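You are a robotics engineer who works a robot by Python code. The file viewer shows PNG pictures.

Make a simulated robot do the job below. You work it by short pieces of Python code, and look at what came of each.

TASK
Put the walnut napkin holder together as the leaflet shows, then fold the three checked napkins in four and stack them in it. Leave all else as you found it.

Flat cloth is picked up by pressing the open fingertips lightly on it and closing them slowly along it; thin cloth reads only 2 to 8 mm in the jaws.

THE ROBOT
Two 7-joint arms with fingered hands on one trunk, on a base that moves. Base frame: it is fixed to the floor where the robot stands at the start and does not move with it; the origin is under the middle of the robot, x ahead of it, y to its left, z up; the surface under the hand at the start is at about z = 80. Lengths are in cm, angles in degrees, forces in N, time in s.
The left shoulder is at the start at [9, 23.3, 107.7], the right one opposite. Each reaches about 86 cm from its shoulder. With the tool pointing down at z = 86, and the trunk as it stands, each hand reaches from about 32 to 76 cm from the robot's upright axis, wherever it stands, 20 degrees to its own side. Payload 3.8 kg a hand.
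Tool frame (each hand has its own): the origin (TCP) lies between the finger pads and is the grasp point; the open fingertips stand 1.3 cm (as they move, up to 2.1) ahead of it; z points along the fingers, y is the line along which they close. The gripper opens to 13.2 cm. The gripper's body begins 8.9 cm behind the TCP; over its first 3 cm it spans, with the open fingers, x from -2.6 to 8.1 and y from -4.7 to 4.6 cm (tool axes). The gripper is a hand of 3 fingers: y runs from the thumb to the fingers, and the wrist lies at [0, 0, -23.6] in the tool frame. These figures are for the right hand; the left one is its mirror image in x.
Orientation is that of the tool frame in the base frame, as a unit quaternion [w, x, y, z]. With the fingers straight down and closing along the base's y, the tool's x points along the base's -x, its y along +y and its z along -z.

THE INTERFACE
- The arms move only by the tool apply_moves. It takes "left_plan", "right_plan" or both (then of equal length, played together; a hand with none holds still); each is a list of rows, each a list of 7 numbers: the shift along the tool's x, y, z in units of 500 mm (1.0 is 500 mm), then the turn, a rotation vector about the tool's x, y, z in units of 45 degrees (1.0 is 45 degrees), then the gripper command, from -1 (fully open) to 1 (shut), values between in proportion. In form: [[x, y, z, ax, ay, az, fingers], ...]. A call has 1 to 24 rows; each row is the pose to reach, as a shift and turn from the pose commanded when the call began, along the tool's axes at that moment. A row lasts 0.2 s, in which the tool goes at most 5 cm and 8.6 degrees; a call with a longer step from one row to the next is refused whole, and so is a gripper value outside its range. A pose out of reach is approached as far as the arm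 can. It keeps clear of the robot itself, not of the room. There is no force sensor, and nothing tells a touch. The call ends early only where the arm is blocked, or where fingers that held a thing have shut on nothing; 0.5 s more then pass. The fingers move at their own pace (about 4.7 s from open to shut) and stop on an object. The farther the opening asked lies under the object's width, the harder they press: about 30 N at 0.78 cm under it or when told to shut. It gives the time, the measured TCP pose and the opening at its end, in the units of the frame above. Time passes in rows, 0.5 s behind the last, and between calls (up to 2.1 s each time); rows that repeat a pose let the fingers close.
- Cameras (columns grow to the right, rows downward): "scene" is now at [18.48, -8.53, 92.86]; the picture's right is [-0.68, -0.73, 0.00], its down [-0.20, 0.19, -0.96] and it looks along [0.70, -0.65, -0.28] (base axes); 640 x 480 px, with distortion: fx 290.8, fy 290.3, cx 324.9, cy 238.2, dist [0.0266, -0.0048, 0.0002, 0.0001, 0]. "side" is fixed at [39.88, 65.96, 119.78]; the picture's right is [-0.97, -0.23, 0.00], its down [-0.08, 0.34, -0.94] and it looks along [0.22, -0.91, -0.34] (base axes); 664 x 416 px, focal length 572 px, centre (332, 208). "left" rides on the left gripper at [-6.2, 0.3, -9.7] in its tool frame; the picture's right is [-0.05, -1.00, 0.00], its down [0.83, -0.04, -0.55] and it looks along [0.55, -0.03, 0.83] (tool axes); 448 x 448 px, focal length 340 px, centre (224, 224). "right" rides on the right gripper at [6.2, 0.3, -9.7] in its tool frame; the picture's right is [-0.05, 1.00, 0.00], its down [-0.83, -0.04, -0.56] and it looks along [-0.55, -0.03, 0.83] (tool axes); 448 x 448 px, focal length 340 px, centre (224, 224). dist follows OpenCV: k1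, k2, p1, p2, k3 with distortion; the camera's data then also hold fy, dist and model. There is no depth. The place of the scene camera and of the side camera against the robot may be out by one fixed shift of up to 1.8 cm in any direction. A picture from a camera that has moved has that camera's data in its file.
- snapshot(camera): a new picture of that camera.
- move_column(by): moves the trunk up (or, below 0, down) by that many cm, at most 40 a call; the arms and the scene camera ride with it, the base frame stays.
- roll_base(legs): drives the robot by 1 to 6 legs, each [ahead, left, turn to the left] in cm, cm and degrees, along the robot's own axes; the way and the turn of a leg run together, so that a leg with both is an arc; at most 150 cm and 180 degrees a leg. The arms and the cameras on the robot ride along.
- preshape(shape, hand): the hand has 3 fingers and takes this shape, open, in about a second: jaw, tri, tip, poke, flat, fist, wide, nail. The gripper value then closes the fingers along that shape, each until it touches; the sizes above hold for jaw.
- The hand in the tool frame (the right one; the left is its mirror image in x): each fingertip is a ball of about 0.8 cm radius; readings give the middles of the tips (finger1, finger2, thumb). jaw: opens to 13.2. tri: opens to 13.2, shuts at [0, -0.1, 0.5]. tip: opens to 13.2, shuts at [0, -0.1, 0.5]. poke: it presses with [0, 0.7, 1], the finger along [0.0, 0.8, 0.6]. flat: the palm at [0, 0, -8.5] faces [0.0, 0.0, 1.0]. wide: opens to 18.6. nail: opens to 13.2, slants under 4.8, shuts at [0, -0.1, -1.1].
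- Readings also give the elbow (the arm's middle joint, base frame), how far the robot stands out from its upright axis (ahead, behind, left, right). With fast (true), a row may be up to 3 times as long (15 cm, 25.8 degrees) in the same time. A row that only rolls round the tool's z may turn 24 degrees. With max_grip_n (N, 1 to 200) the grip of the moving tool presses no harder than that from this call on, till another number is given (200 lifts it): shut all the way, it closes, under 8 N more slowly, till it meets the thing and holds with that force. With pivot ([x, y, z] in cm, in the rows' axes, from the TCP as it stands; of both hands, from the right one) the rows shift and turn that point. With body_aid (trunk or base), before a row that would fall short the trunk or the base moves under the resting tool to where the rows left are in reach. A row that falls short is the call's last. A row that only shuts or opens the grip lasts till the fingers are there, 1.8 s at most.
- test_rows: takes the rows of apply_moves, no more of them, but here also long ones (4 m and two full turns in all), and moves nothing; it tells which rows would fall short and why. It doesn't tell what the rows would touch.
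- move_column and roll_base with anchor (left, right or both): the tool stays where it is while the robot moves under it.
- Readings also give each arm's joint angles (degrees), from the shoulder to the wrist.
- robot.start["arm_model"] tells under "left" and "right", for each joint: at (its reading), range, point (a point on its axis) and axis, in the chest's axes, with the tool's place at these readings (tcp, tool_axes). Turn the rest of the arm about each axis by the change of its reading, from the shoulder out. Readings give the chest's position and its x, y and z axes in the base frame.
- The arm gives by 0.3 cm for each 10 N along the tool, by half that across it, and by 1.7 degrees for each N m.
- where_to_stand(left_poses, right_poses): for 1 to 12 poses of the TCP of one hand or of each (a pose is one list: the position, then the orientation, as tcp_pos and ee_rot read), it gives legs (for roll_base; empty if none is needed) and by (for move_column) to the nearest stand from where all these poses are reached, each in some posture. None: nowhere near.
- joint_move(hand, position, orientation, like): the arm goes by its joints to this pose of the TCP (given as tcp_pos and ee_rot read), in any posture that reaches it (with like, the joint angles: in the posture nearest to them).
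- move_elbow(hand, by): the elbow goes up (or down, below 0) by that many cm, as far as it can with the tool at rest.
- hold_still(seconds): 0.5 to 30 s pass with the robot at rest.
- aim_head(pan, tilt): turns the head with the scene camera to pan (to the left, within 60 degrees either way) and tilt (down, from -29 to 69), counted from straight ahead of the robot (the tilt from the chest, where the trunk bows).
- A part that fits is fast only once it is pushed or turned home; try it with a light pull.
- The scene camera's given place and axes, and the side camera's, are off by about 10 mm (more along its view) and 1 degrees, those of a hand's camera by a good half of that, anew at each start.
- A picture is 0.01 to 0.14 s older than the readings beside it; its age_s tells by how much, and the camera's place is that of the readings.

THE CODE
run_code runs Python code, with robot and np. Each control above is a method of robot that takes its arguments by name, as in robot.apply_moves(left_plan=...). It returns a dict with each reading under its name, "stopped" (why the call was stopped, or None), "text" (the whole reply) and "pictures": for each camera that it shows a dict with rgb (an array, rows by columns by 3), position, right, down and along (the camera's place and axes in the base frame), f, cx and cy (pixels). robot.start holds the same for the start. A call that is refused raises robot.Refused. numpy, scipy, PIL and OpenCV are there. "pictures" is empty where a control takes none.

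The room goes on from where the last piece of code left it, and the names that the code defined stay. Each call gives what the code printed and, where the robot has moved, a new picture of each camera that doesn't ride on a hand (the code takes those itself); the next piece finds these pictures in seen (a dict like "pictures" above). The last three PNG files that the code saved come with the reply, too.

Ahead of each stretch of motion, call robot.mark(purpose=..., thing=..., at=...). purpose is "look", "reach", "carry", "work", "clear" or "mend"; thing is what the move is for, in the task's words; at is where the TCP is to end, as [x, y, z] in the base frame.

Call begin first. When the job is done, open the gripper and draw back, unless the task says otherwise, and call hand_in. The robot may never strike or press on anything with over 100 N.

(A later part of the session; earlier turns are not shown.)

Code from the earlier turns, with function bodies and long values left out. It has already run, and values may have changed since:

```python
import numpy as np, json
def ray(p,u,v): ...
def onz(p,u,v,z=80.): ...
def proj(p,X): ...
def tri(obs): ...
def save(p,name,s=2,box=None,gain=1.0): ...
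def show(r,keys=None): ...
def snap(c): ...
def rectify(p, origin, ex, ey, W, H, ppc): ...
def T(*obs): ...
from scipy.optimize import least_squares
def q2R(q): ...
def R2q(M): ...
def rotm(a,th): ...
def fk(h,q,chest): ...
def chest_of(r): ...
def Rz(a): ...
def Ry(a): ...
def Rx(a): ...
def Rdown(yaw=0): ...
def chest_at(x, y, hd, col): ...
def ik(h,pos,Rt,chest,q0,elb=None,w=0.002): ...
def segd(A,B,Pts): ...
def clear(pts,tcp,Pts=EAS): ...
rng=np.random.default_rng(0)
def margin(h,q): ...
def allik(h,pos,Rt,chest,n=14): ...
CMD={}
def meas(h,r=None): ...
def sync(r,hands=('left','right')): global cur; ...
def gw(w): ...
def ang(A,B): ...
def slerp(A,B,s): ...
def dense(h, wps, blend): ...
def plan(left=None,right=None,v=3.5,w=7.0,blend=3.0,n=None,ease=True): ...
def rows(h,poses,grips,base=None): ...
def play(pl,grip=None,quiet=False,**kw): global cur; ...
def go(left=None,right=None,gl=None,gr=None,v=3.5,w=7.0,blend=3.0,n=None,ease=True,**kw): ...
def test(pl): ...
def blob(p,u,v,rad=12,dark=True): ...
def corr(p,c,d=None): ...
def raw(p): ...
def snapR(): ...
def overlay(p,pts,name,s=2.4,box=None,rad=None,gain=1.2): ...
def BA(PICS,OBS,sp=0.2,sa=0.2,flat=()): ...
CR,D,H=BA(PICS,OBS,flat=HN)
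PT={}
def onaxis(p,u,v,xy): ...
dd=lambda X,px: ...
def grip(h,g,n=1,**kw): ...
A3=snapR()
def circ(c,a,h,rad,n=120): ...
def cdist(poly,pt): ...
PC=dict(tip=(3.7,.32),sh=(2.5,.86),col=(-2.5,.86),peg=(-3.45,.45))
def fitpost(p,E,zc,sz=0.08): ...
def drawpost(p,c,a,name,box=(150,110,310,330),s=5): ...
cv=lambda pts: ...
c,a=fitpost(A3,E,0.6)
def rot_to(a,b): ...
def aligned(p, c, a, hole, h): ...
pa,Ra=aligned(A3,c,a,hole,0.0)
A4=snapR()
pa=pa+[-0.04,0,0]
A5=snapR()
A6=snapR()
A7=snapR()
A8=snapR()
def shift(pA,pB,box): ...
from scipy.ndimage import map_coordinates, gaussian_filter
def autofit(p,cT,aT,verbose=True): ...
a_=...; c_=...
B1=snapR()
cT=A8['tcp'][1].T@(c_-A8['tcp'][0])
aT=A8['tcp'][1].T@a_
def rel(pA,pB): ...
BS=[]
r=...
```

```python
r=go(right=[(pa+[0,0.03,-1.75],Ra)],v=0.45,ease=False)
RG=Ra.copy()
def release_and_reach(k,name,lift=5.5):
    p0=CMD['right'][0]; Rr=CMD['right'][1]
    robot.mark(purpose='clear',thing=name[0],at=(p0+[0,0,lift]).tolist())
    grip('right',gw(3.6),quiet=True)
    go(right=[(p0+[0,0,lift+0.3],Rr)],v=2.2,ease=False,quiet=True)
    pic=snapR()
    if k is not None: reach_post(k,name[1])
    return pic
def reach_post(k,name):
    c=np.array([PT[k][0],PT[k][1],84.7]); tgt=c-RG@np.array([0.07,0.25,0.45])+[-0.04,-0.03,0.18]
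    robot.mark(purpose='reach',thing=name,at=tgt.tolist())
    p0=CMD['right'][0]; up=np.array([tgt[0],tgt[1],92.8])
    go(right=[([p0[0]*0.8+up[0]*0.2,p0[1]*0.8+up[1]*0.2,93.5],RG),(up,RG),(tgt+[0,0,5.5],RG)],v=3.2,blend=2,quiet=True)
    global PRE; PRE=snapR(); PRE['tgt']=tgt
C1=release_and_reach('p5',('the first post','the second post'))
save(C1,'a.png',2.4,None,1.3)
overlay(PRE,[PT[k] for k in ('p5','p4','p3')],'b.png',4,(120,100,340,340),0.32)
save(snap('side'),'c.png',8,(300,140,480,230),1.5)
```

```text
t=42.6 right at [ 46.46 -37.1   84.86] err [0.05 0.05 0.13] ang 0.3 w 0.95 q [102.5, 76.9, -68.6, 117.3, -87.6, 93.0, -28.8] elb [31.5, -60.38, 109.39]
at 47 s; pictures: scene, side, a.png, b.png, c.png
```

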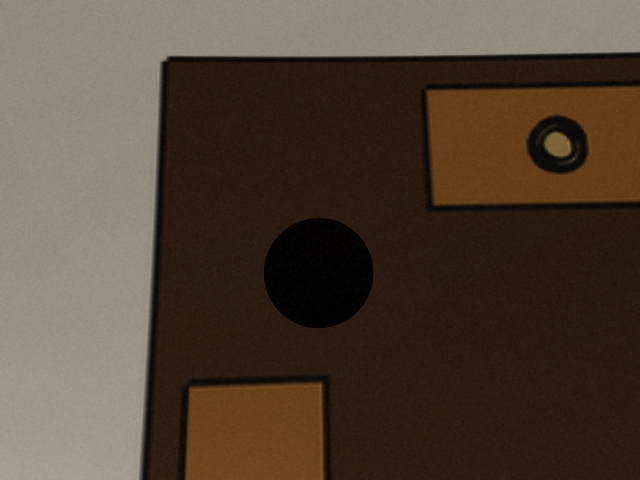

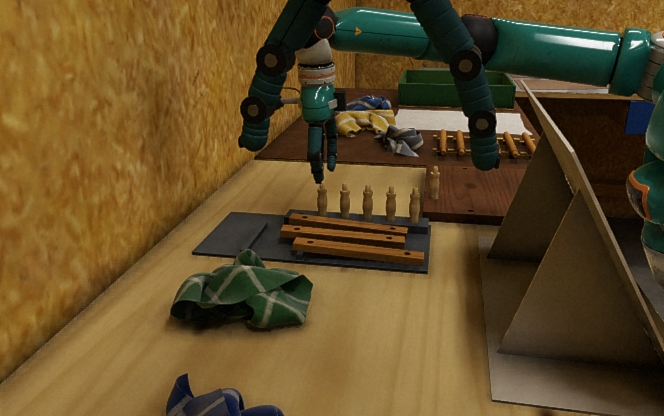

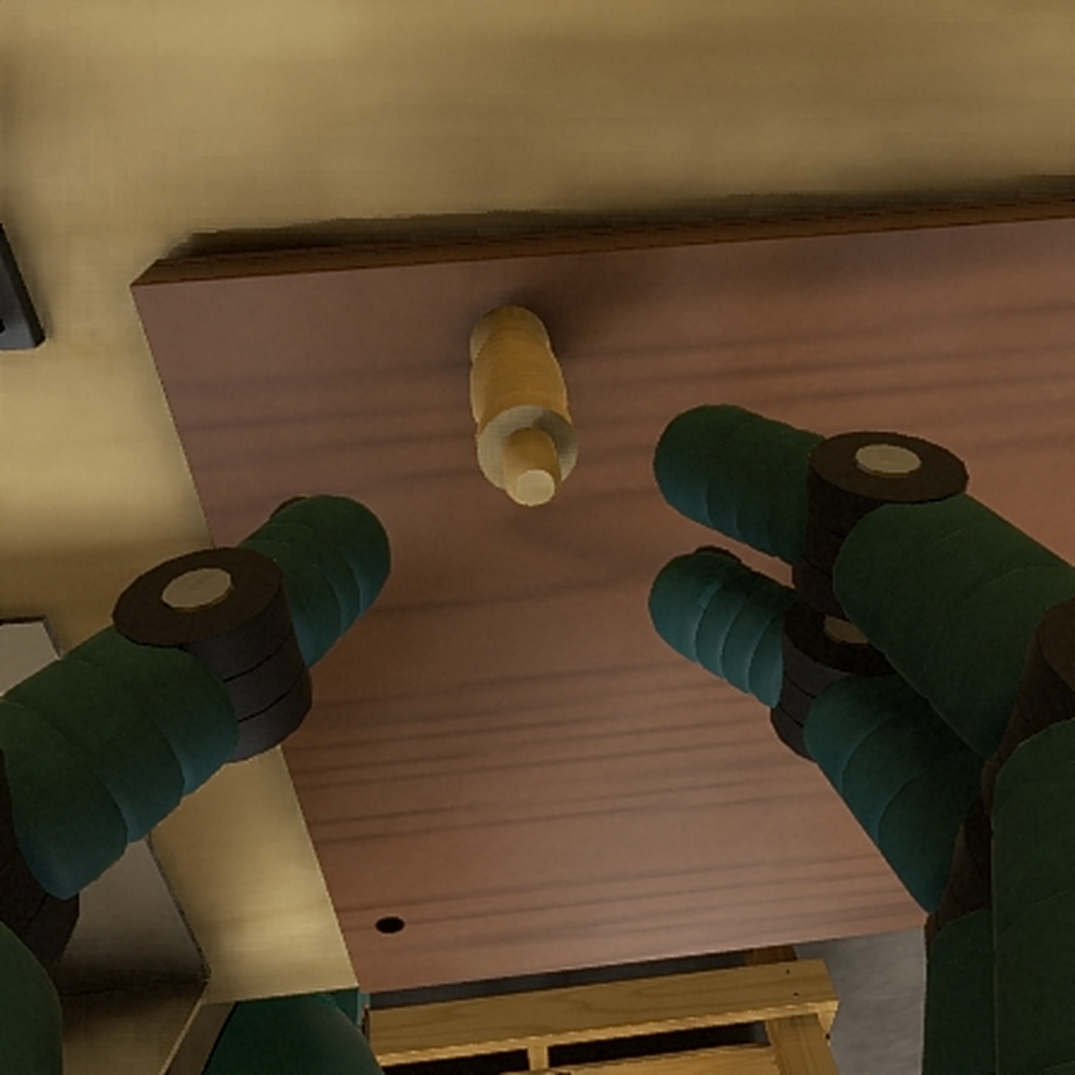

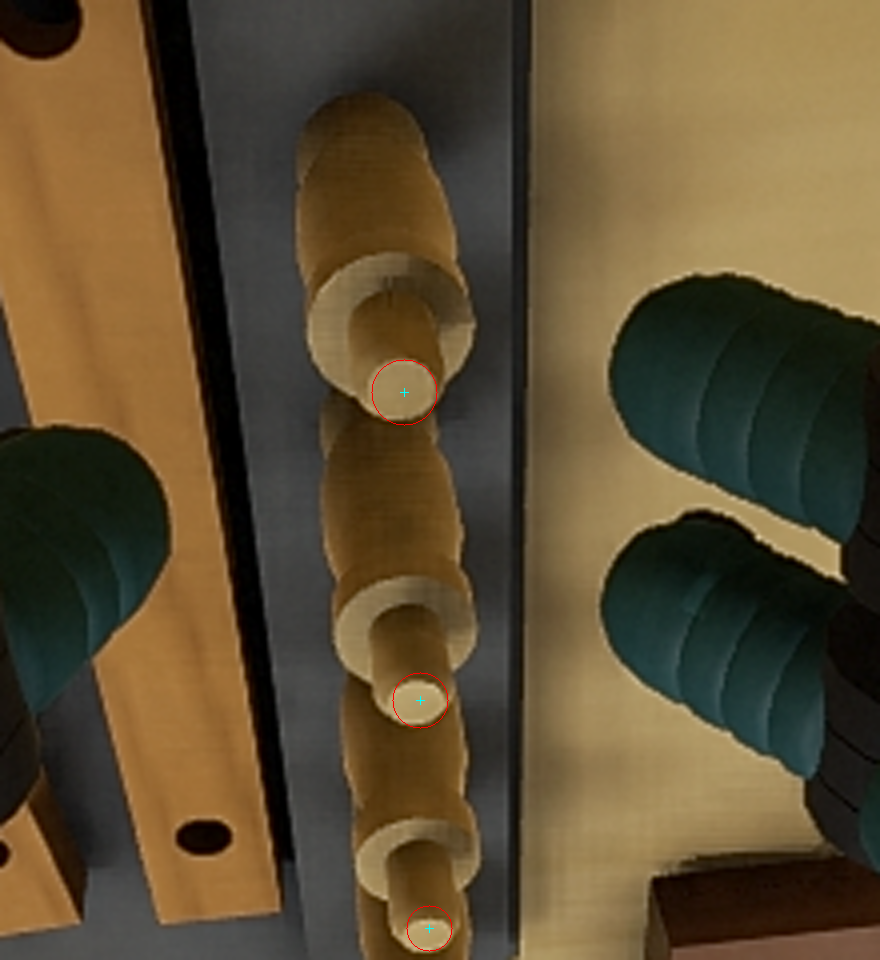

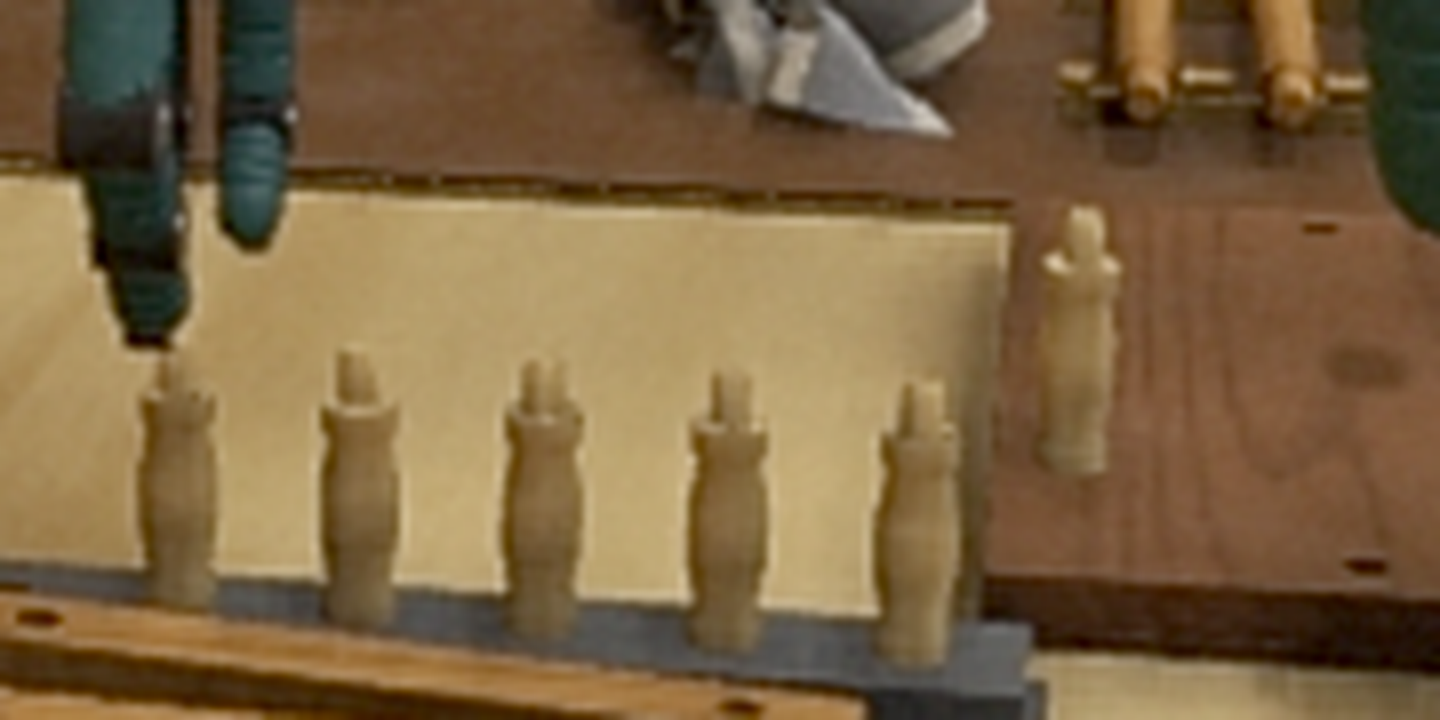

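```python
OFF=np.array([0.26,0.19,0.08])
def grab_and_carry(hn,name,via=None):
    global HV
    tgt=PRE['tgt']
    pl=plan(right=[(tgt,RG)],v=1.8); N=len(pl['right']); pl['right']+=[pl['right'][-1]]
    r=play(pl,{'right':[gw(3.4)]*N+[1.0]})
    if not 0.4<r['right_gripper_width']<1.6: print('odd grip'); return
    h=H[hn]+OFF; dst=h+[0,0,2.6+3.7]-RG@np.array([0.07,0.27,0.4])+[-0.04,-0.04,0.18]
    robot.mark(purpose='carry',thing=name,at=(dst-[0,0,3.8]).tolist())
    up=plan(right=[(tgt+[0,0,2.1],RG)],v=0.75,ease=False)['right']; keep=CMD['right']; CMD['right']=up[-1]
    wp=[(tgt+[0,-0.6,5],RG),(tgt+[0,-6,8.5],RG)]+[(np.array(v,float),RG) for v in (via or [])]+[(dst+[0,0,3.5],RG),(dst,RG)]
    rest=plan(right=wp,v=3.2,blend=3)['right']; CMD['right']=keep
    r=play({'right':up+rest})
    HV=snapR(); HV['cmd']=CMD['right']; HV['hn']=hn
    look_hole()
def look_hole():
    p=HV; hn=p['hn']; h=H[hn]+OFF
    p['c'],p['a']=autofit(p,np.array([0.09,0.27,0.35]),RG.T@np.array([0,0,1.]))
    u,v=proj(p,h)[0]; b=blob(p,u,v,16); p['hole']=onz(p,b[0],b[1],h[2]); print('hole',p['hole'],'pred',h,'dia',round(b[2]/340*((p['hole']-p['position'])@p['along']),3))
    drawpost(p,p['c'],p['a'],'b.png',(150,110,310,335)); save(p,'a.png',2,None,1.3)
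grab_and_carry('BR','the second post')
```

```text
t=50.3 right at [ 64.59 -23.26  85.1 ] err [ 0.06  0.02 -0.2 ] ang 0.27 w 0.85 q [114.7, 36.1, -73.2, 55.6, -93.5, 96.3, -49.1] elb [41.8, -39.69, 107.8]
t=54.3 right at [ 47.52 -52.28  88.84] err [ 0.09 -0.01 -0.19] ang 0.23 w 0.85 q [100.5, 96.7, -67.6, 108.8, -82.7, 92.0, -56.2] elb [22.51, -65.7, 112.91]
post in tool [0.18 0.32 0.1 ] tilt x,y [ 1.66 -1.58] rms 0.45 foot [ 47.64 -52.52  86.27]
hole [ 47.45 -52.42  82.18] pred [ 47.56 -52.54  82.18] dia 1.005
at 54 s; pictures: scene, side, b.png, a.png
```

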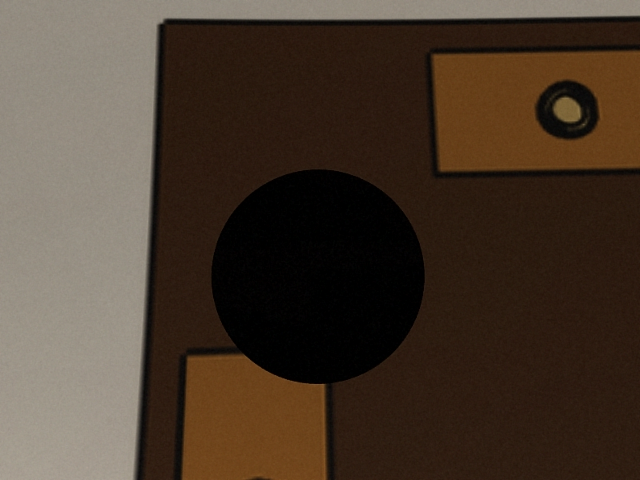

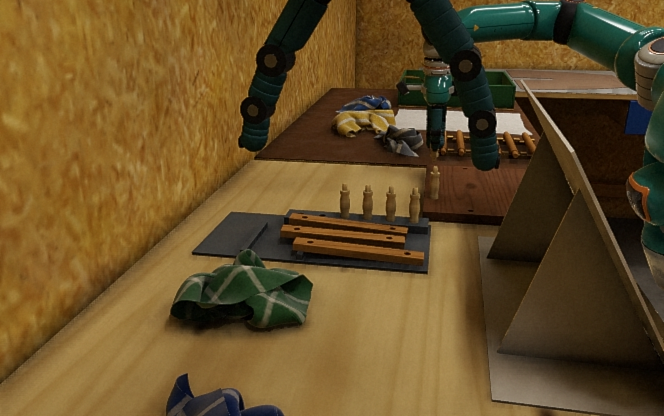

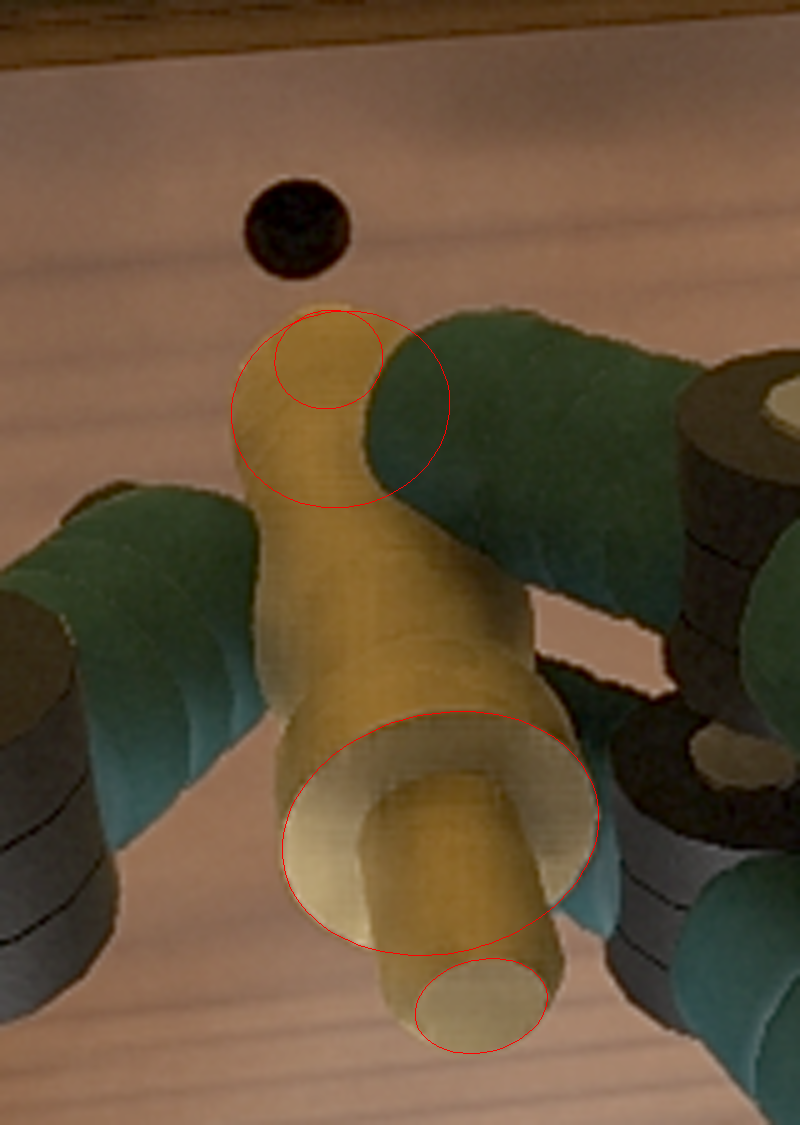

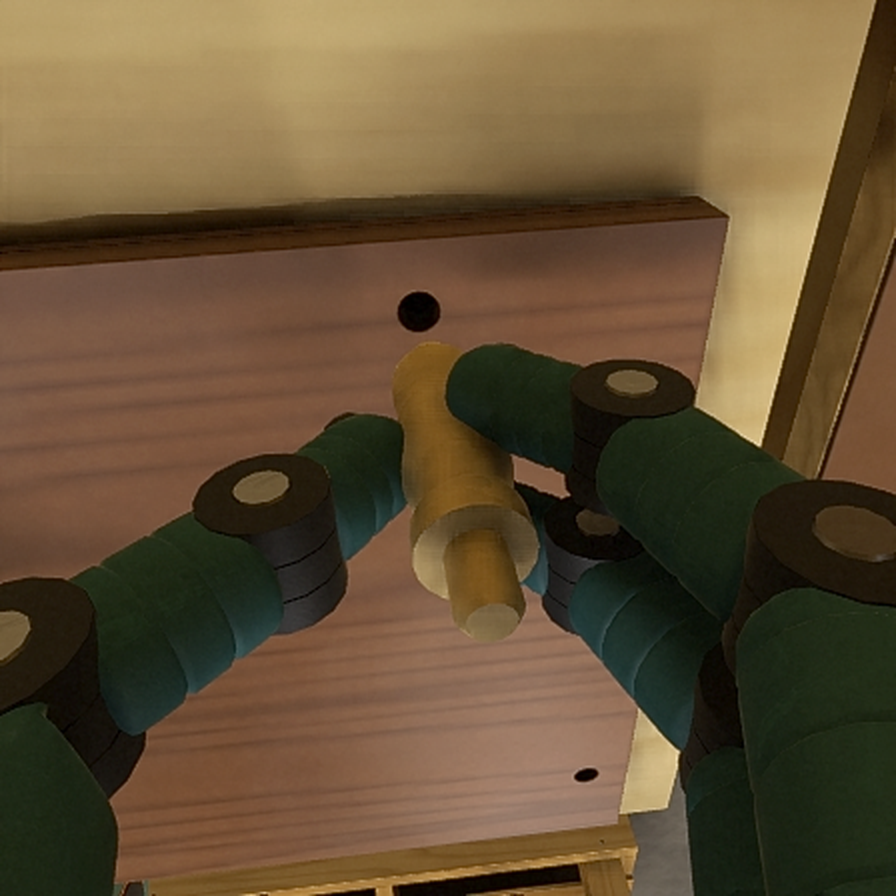

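```python
SEAT={}
def insert(name):
    p=HV; pa,Ra=aligned(p,p['c'],p['a'],p['hole'],0.0)
    r=go(right=[(pa+[0,0,1.3],Ra),(pa+[0,0,0.5],Ra),(pa+[0,0,-0.65],Ra)],v=0.6,w=2.5,blend=0.2,ease=False)
    e=meas('right')[0]-CMD['right'][0]
    if e[2]>0.1: print('on the rim?'); p=snapR(); save(p,'a.png',6,(150,110,310,330),1.6); return False
    robot.mark(purpose='work',thing=name,at=(pa+[0,0,-1.4]).tolist())
    r=go(right=[(pa+[0,0,-2.0],Ra)],v=0.35,ease=False)
    q=snapR(); tp,tR=p['tcp']; c,a=autofit(q,tR.T@(p['c']-tp)-[0,0,0.08],tR.T@p['a']); SEAT[p['hn']]=c-2.5*a
    ok=abs((c-2.5*a)[2]-p['hole'][2])<0.35 and meas('right')[0][2]<pa[2]-1.1
    print('seated' if ok else 'NOT SURE')
    if ok: go(right=[(meas('right')[0]+[-0.05,-0.05,0.05],Ra)],v=0.8,ease=False,quiet=True)
    else: save(q,'a.png',6,(150,110,310,330),1.6)
    return ok
if insert('the second post'):
    C2=release_and_reach('p4',('the second post','the third post'))
    save(C2,'a.png',2,None,1.3)
    overlay(PRE,[PT[k] for k in ('p4','p3')],'b.png',4,(120,100,340,340),0.32)
```

```text
t=55.8 right at [ 47.26 -52.11  85.27] err [ 0.1  -0.01 -0.22] ang 0.34 w 0.82 q [96.5, 96.6, -69.0, 112.5, -87.5, 86.5, -53.0] elb [22.41, -65.9, 112.19]
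t=57.0 right at [ 47.29 -52.07  84.71] err [0.13 0.03 0.57] ang 0.37 w 0.85 q [95.7, 96.3, -69.1, 112.5, -88.4, 85.7, -52.6] elb [22.51, -65.9, 112.01]
post in tool [0.21 0.34 0.02] tilt x,y [0.01 0.17] rms 0.52 foot [ 47.52 -52.4   82.24]
seated
at 63 s; pictures: scene, side, a.png, b.png
```

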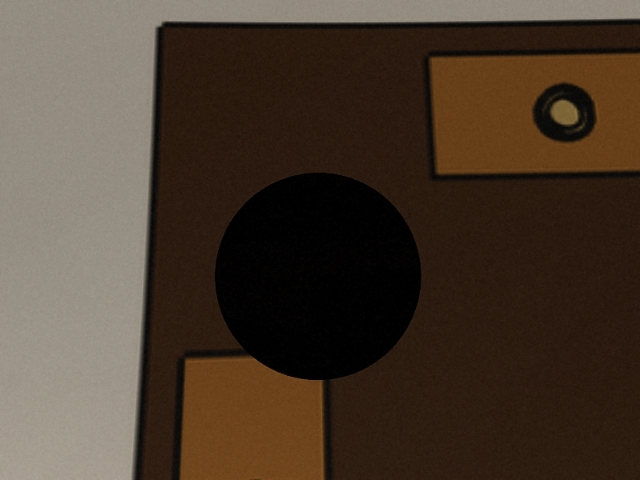

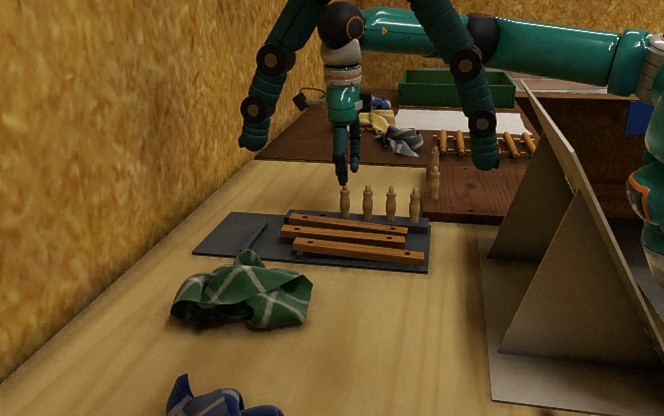

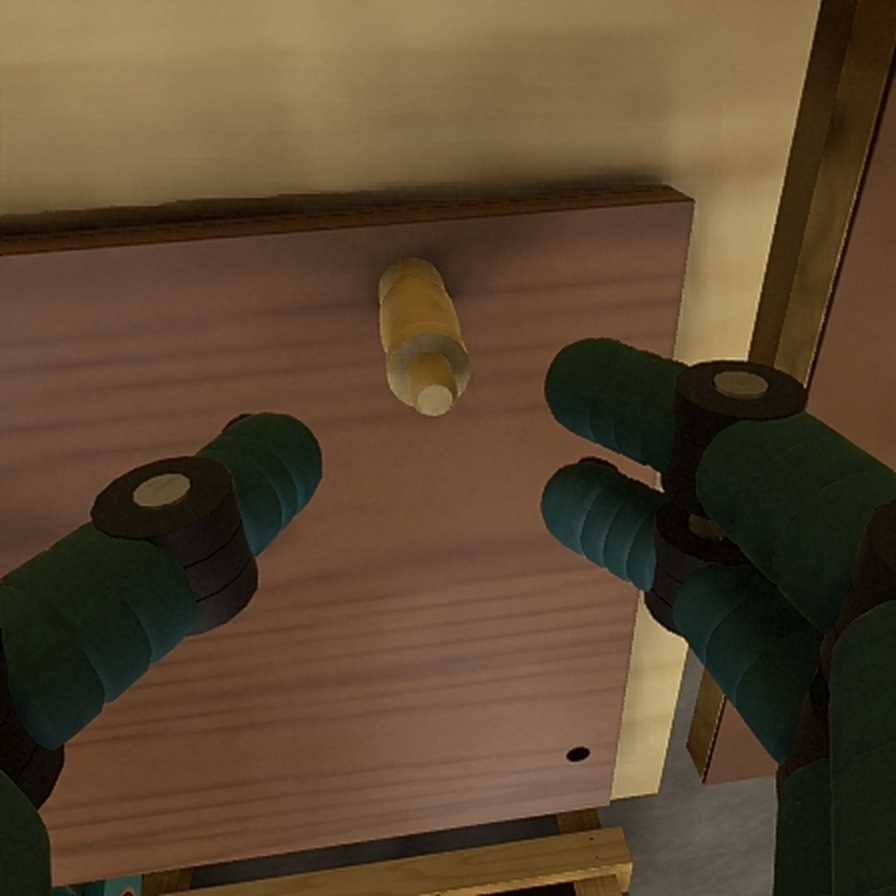

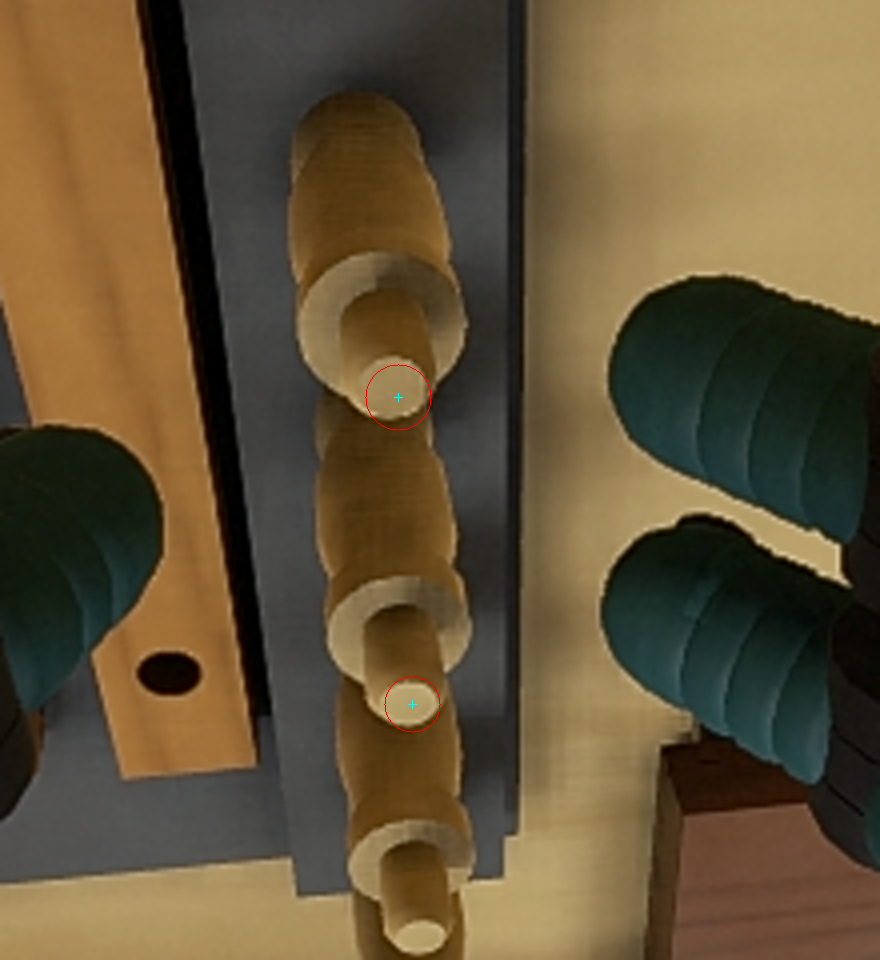

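```python
PRE['tgt']=PRE['tgt']+[0.03,0,0.15]
grab_and_carry('Rf','the third post',via=[(50,-44,96),(42.5,-56.5,95.5)])
```

```text
t=65.9 right at [ 60.59 -23.51  85.28] err [ 0.04  0.03 -0.17] ang 0.22 w 0.75 q [113.7, 43.1, -73.3, 72.1, -91.3, 96.5, -39.4] elb [41.2, -43.61, 108.0]
t=70.3 right at [ 41.18 -58.47  88.86] err [ 0.09 -0.01 -0.18] ang 0.27 w 0.7 q [95.4, 113.0, -68.8, 116.0, -79.3, 85.2, -65.4] elb [14.0, -67.38, 115.89]
post in tool [0.23 0.4  0.36] tilt x,y [ 2.8  -0.48] rms 0.53 foot [ 41.31 -58.87  86.04]
hole [ 41.11 -58.57  82.18] pred [ 41.21 -58.72  82.18] dia 1.005
at 70 s; pictures: scene, side, b.png, a.png
```

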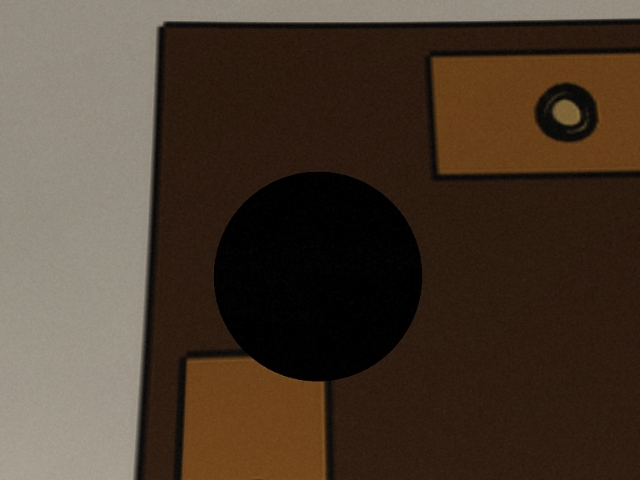

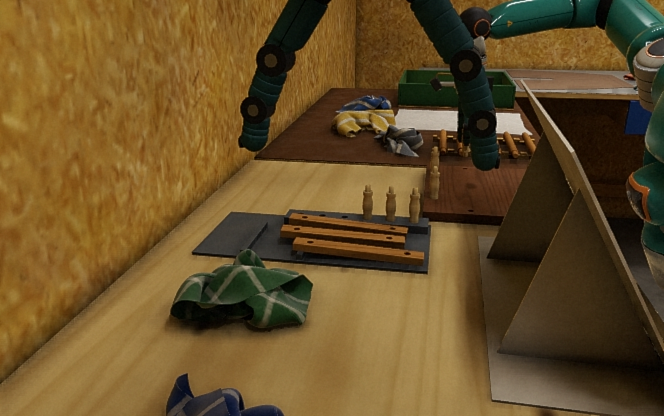

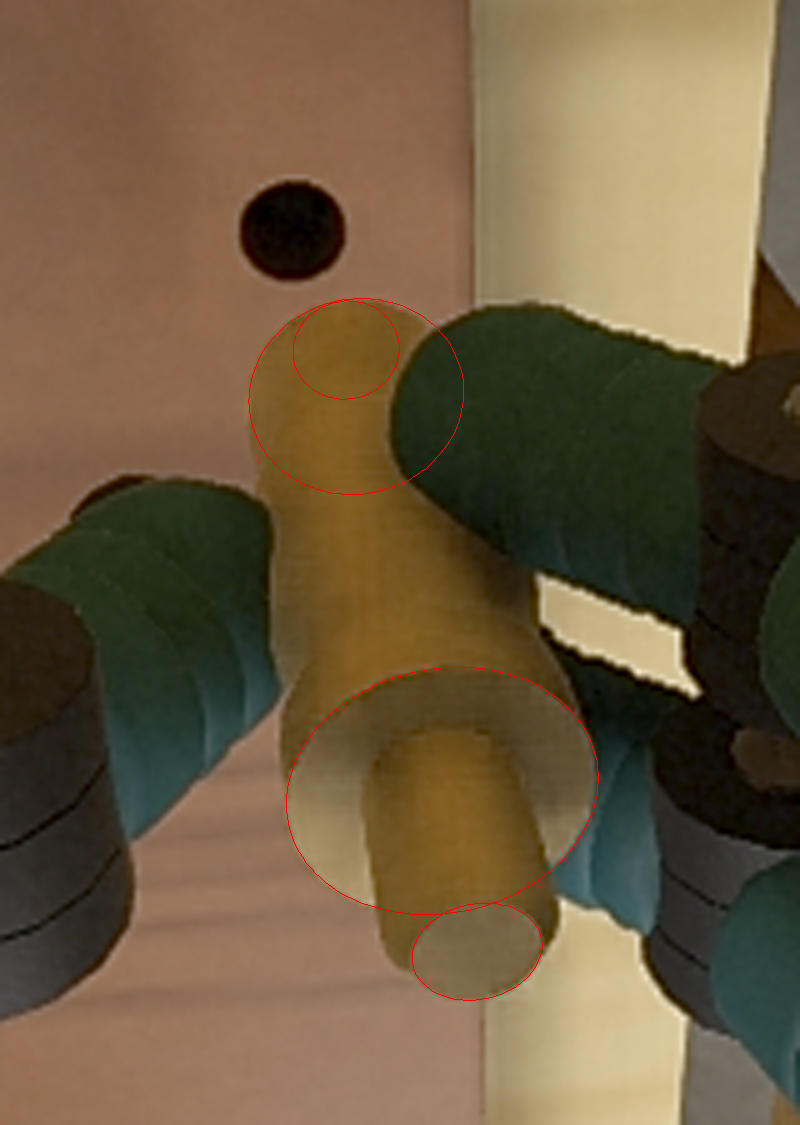

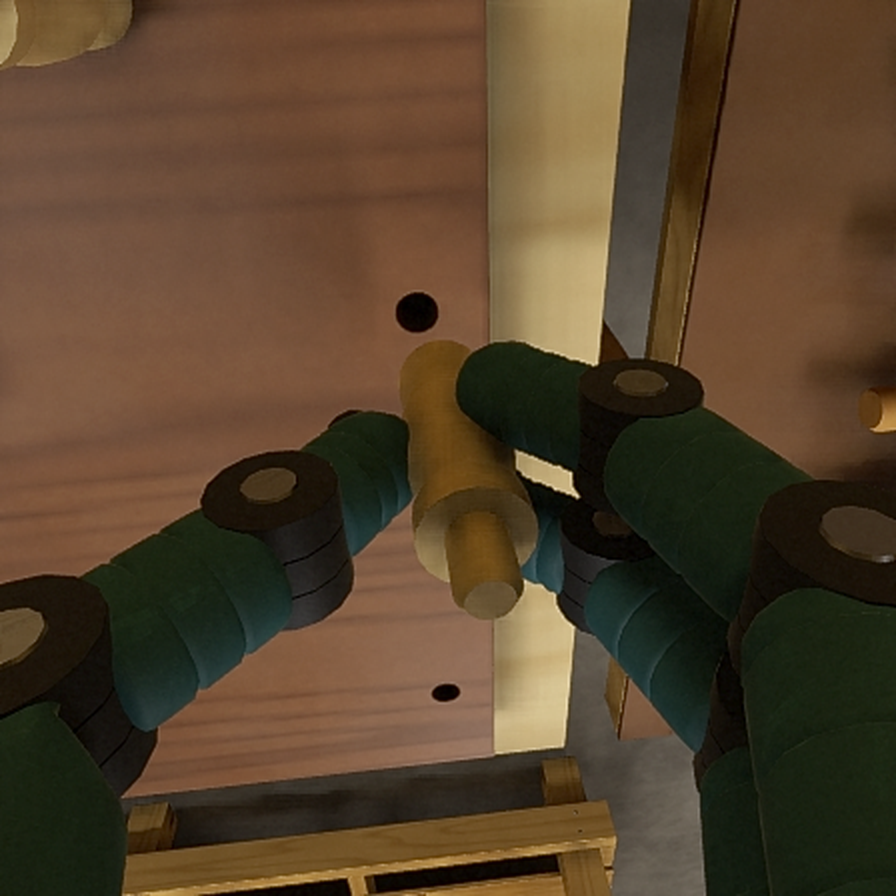

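```python
if insert('the third post'):
    C3=release_and_reach('p3',('the third post','the fourth post'))
    save(C3,'c.png',2,None,1.3)
    PRE['tgt']=PRE['tgt']+[0.05,0,0.15]
    # own path: the hole lies close to the rack and to the back left post
    def grab_and_carry(hn,name,via):
        global HV
        tgt=PRE['tgt']
        pl=plan(right=[(tgt,RG)],v=1.8); N=len(pl['right']); pl['right']+=[pl['right'][-1]]
        r=play(pl,{'right':[gw(3.4)]*N+[1.0]})
        if not 0.4<r['right_gripper_width']<1.6: print('odd grip'); return
        h=H[hn]+OFF; dst=h+[0,0,2.6+3.7]-RG@np.array([0.15,0.33,0.35])+[-0.08,-0.0,0.18]
        robot.mark(purpose='carry',thing=name,at=(dst-[0,0,3.8]).tolist())
        up=plan(right=[(tgt+[0,0,2.1],RG)],v=0.75,ease=False)['right']; keep=CMD['right']; CMD['right']=up[-1]
        wp=[(tgt+[0,-0.6,5],RG)]+[(np.array(v,float),RG) for v in via]+[(dst+[0,0,3.5],RG),(dst,RG)]
        rest=plan(right=wp,v=3.2,blend=3)['right']; CMD['right']=keep
        r=play({'right':up+rest})
        HV=snapR(); HV['cmd']=CMD['right']; HV['hn']=hn
        look_hole()
    OFF=np.array([0.2,0.22,0.08])
    grab_and_carry('Lf','the fourth post',via=[(55,-28,95.5),(41,-31.5,95)])
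```

```text
t=71.8 right at [ 40.85 -58.13  85.53] err [ 0.1   0.   -0.18] ang 0.28 w 0.7 q [91.8, 114.2, -71.3, 120.4, -83.7, 76.8, -62.2] elb [13.5, -67.49, 115.9]
t=73.1 right at [ 40.87 -58.11  84.82] err [0.12 0.02 0.46] ang 0.34 w 0.82 q [90.8, 113.8, -71.6, 120.6, -84.9, 75.5, -61.6] elb [13.59, -67.49, 115.81]
post in tool [0.21 0.42 0.15] tilt x,y [0.36 0.02] rms 0.58 foot [ 41.1  -58.53  82.22]
seated
t=82.2 right at [ 56.59 -23.75  85.29] err [-0.    0.01 -0.16] ang 0.35 w 0.78 q [113.2, 48.1, -73.8, 85.1, -89.6, 96.1, -31.4] elb [40.48, -46.29, 108.4]
t=85.5 right at [ 39.1  -31.82  88.77] err [ 0.   -0.01 -0.2 ] ang 0.3 w 0.65 q [114.0, 75.1, -72.0, 131.0, -78.7, 93.5, -11.4] elb [32.6, -58.49, 113.01]
post in tool [0.1  0.05 0.59] tilt x,y [0.81 3.67] rms 1.29 foot [ 39.16 -32.09  85.69]
hole [ 39.52 -32.15  82.17] pred [ 39.34 -32.16  82.17] dia 1.025
at 85 s; pictures: scene, side, c.png, b.png, a.png
```

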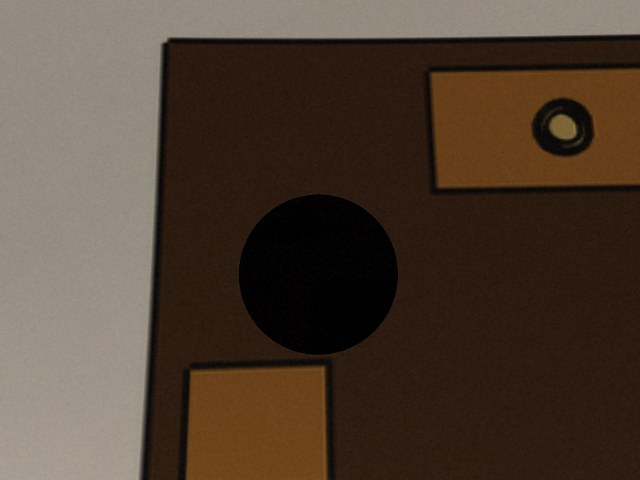

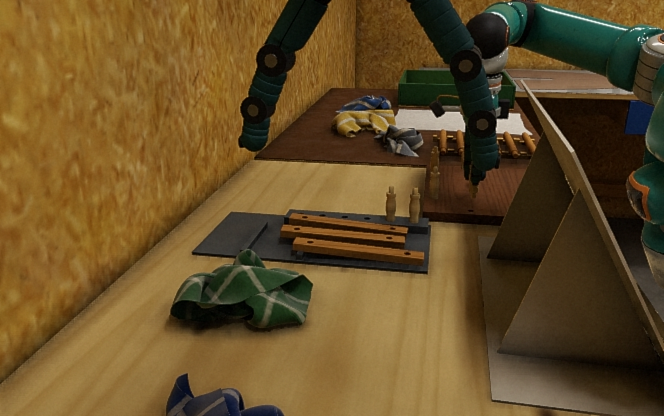

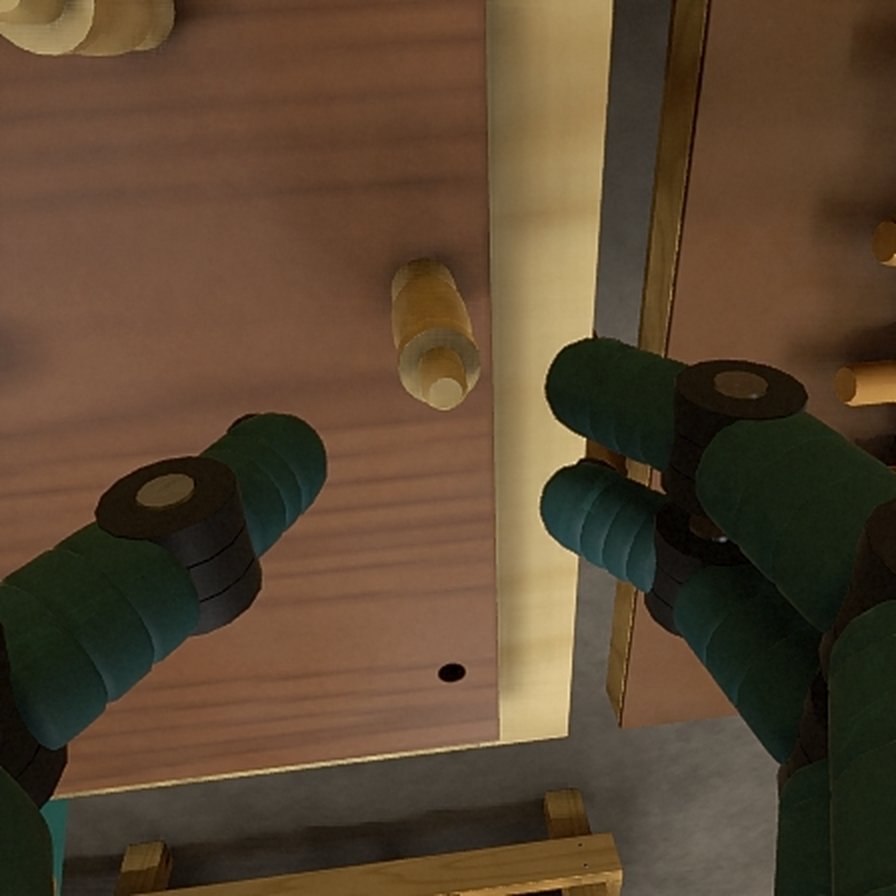

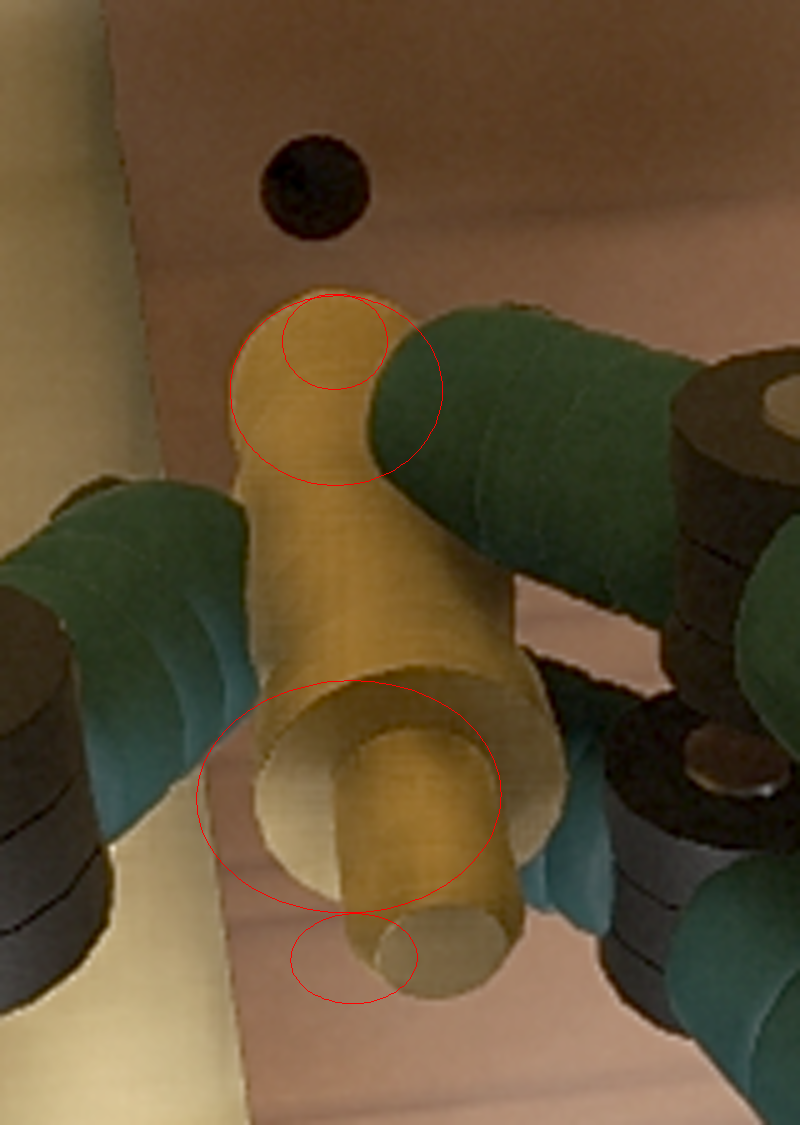

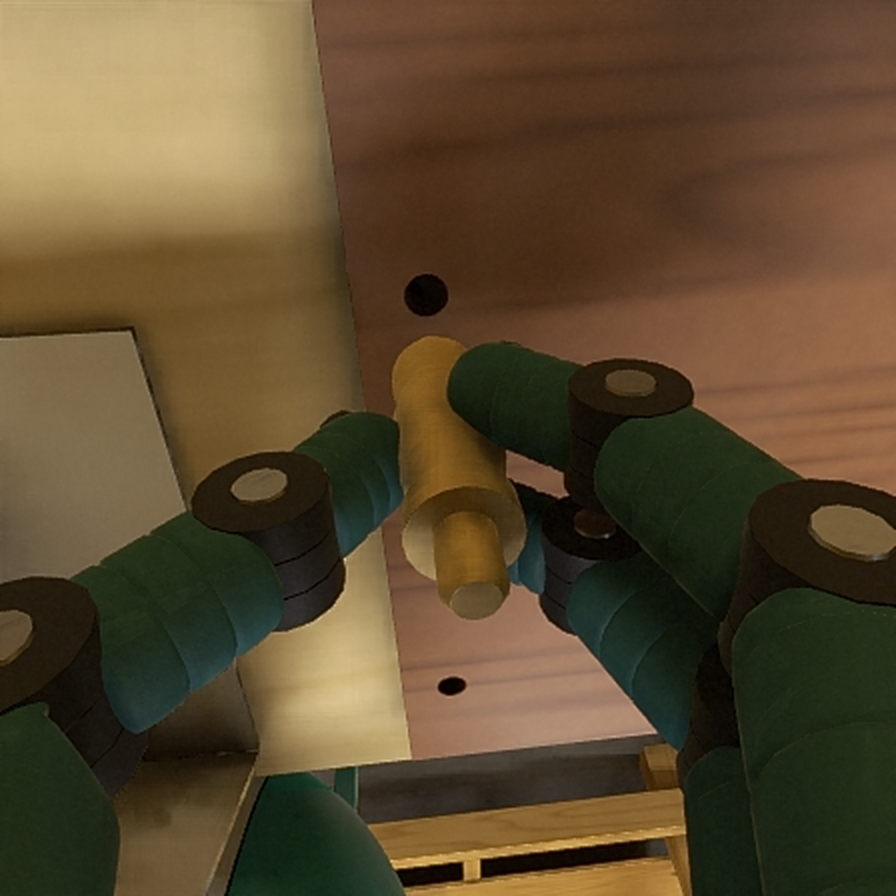

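```python
import io, contextlib, re
_af=autofit
def autofit(p,cT,aT,verbose=True):
    best=None
    for k in range(8):
        buf=io.StringIO()
        with contextlib.redirect_stdout(buf): c,a=_af(p,cT+(k>0)*rng.normal(size=3)*0.06,aT+(k>0)*rng.normal(size=3)*[0.02,0.02,0])
        rms=float(re.search(r'rms ([0-9.]+)',buf.getvalue()).group(1))
        if best is None or rms<best[0]: best=(rms,c,a,buf.getvalue())
        if best[0]<0.62: break
    if verbose: print(best[3].strip())
    return best[1],best[2]
look_hole()
b=blob(HV,426/2,295/2,16); b2=blob(HV,452/2,685/2,12)
for z in (82.1,82.2,82.3,82.4):
    X=onz(HV,b[0],b[1],z); X2=onz(HV,b2[0],b2[1],z); print(z,X,X2,np.linalg.norm(X-X2))
```

```text
post in tool [0.27 0.25 0.37] tilt x,y [ 2.11 -0.07] rms 0.51 foot [ 39.29 -32.09  85.92]
hole [ 39.52 -32.15  82.17] pred [ 39.34 -32.16  82.17] dia 1.025
82.1 [ 39.49 -32.16  82.1 ] [ 24.32 -33.22  82.1 ] 15.21308100585437
82.2 [ 39.53 -32.15  82.2 ] [ 24.45 -33.2   82.2 ] 15.116598706294727
82.3 [ 39.57 -32.14  82.3 ] [ 24.59 -33.19  82.3 ] 15.020116406735104
82.4 [ 39.61 -32.14  82.4 ] [ 24.73 -33.17  82.4 ] 14.923634107175461
at 85 s; pictures: b.png, a.png
```

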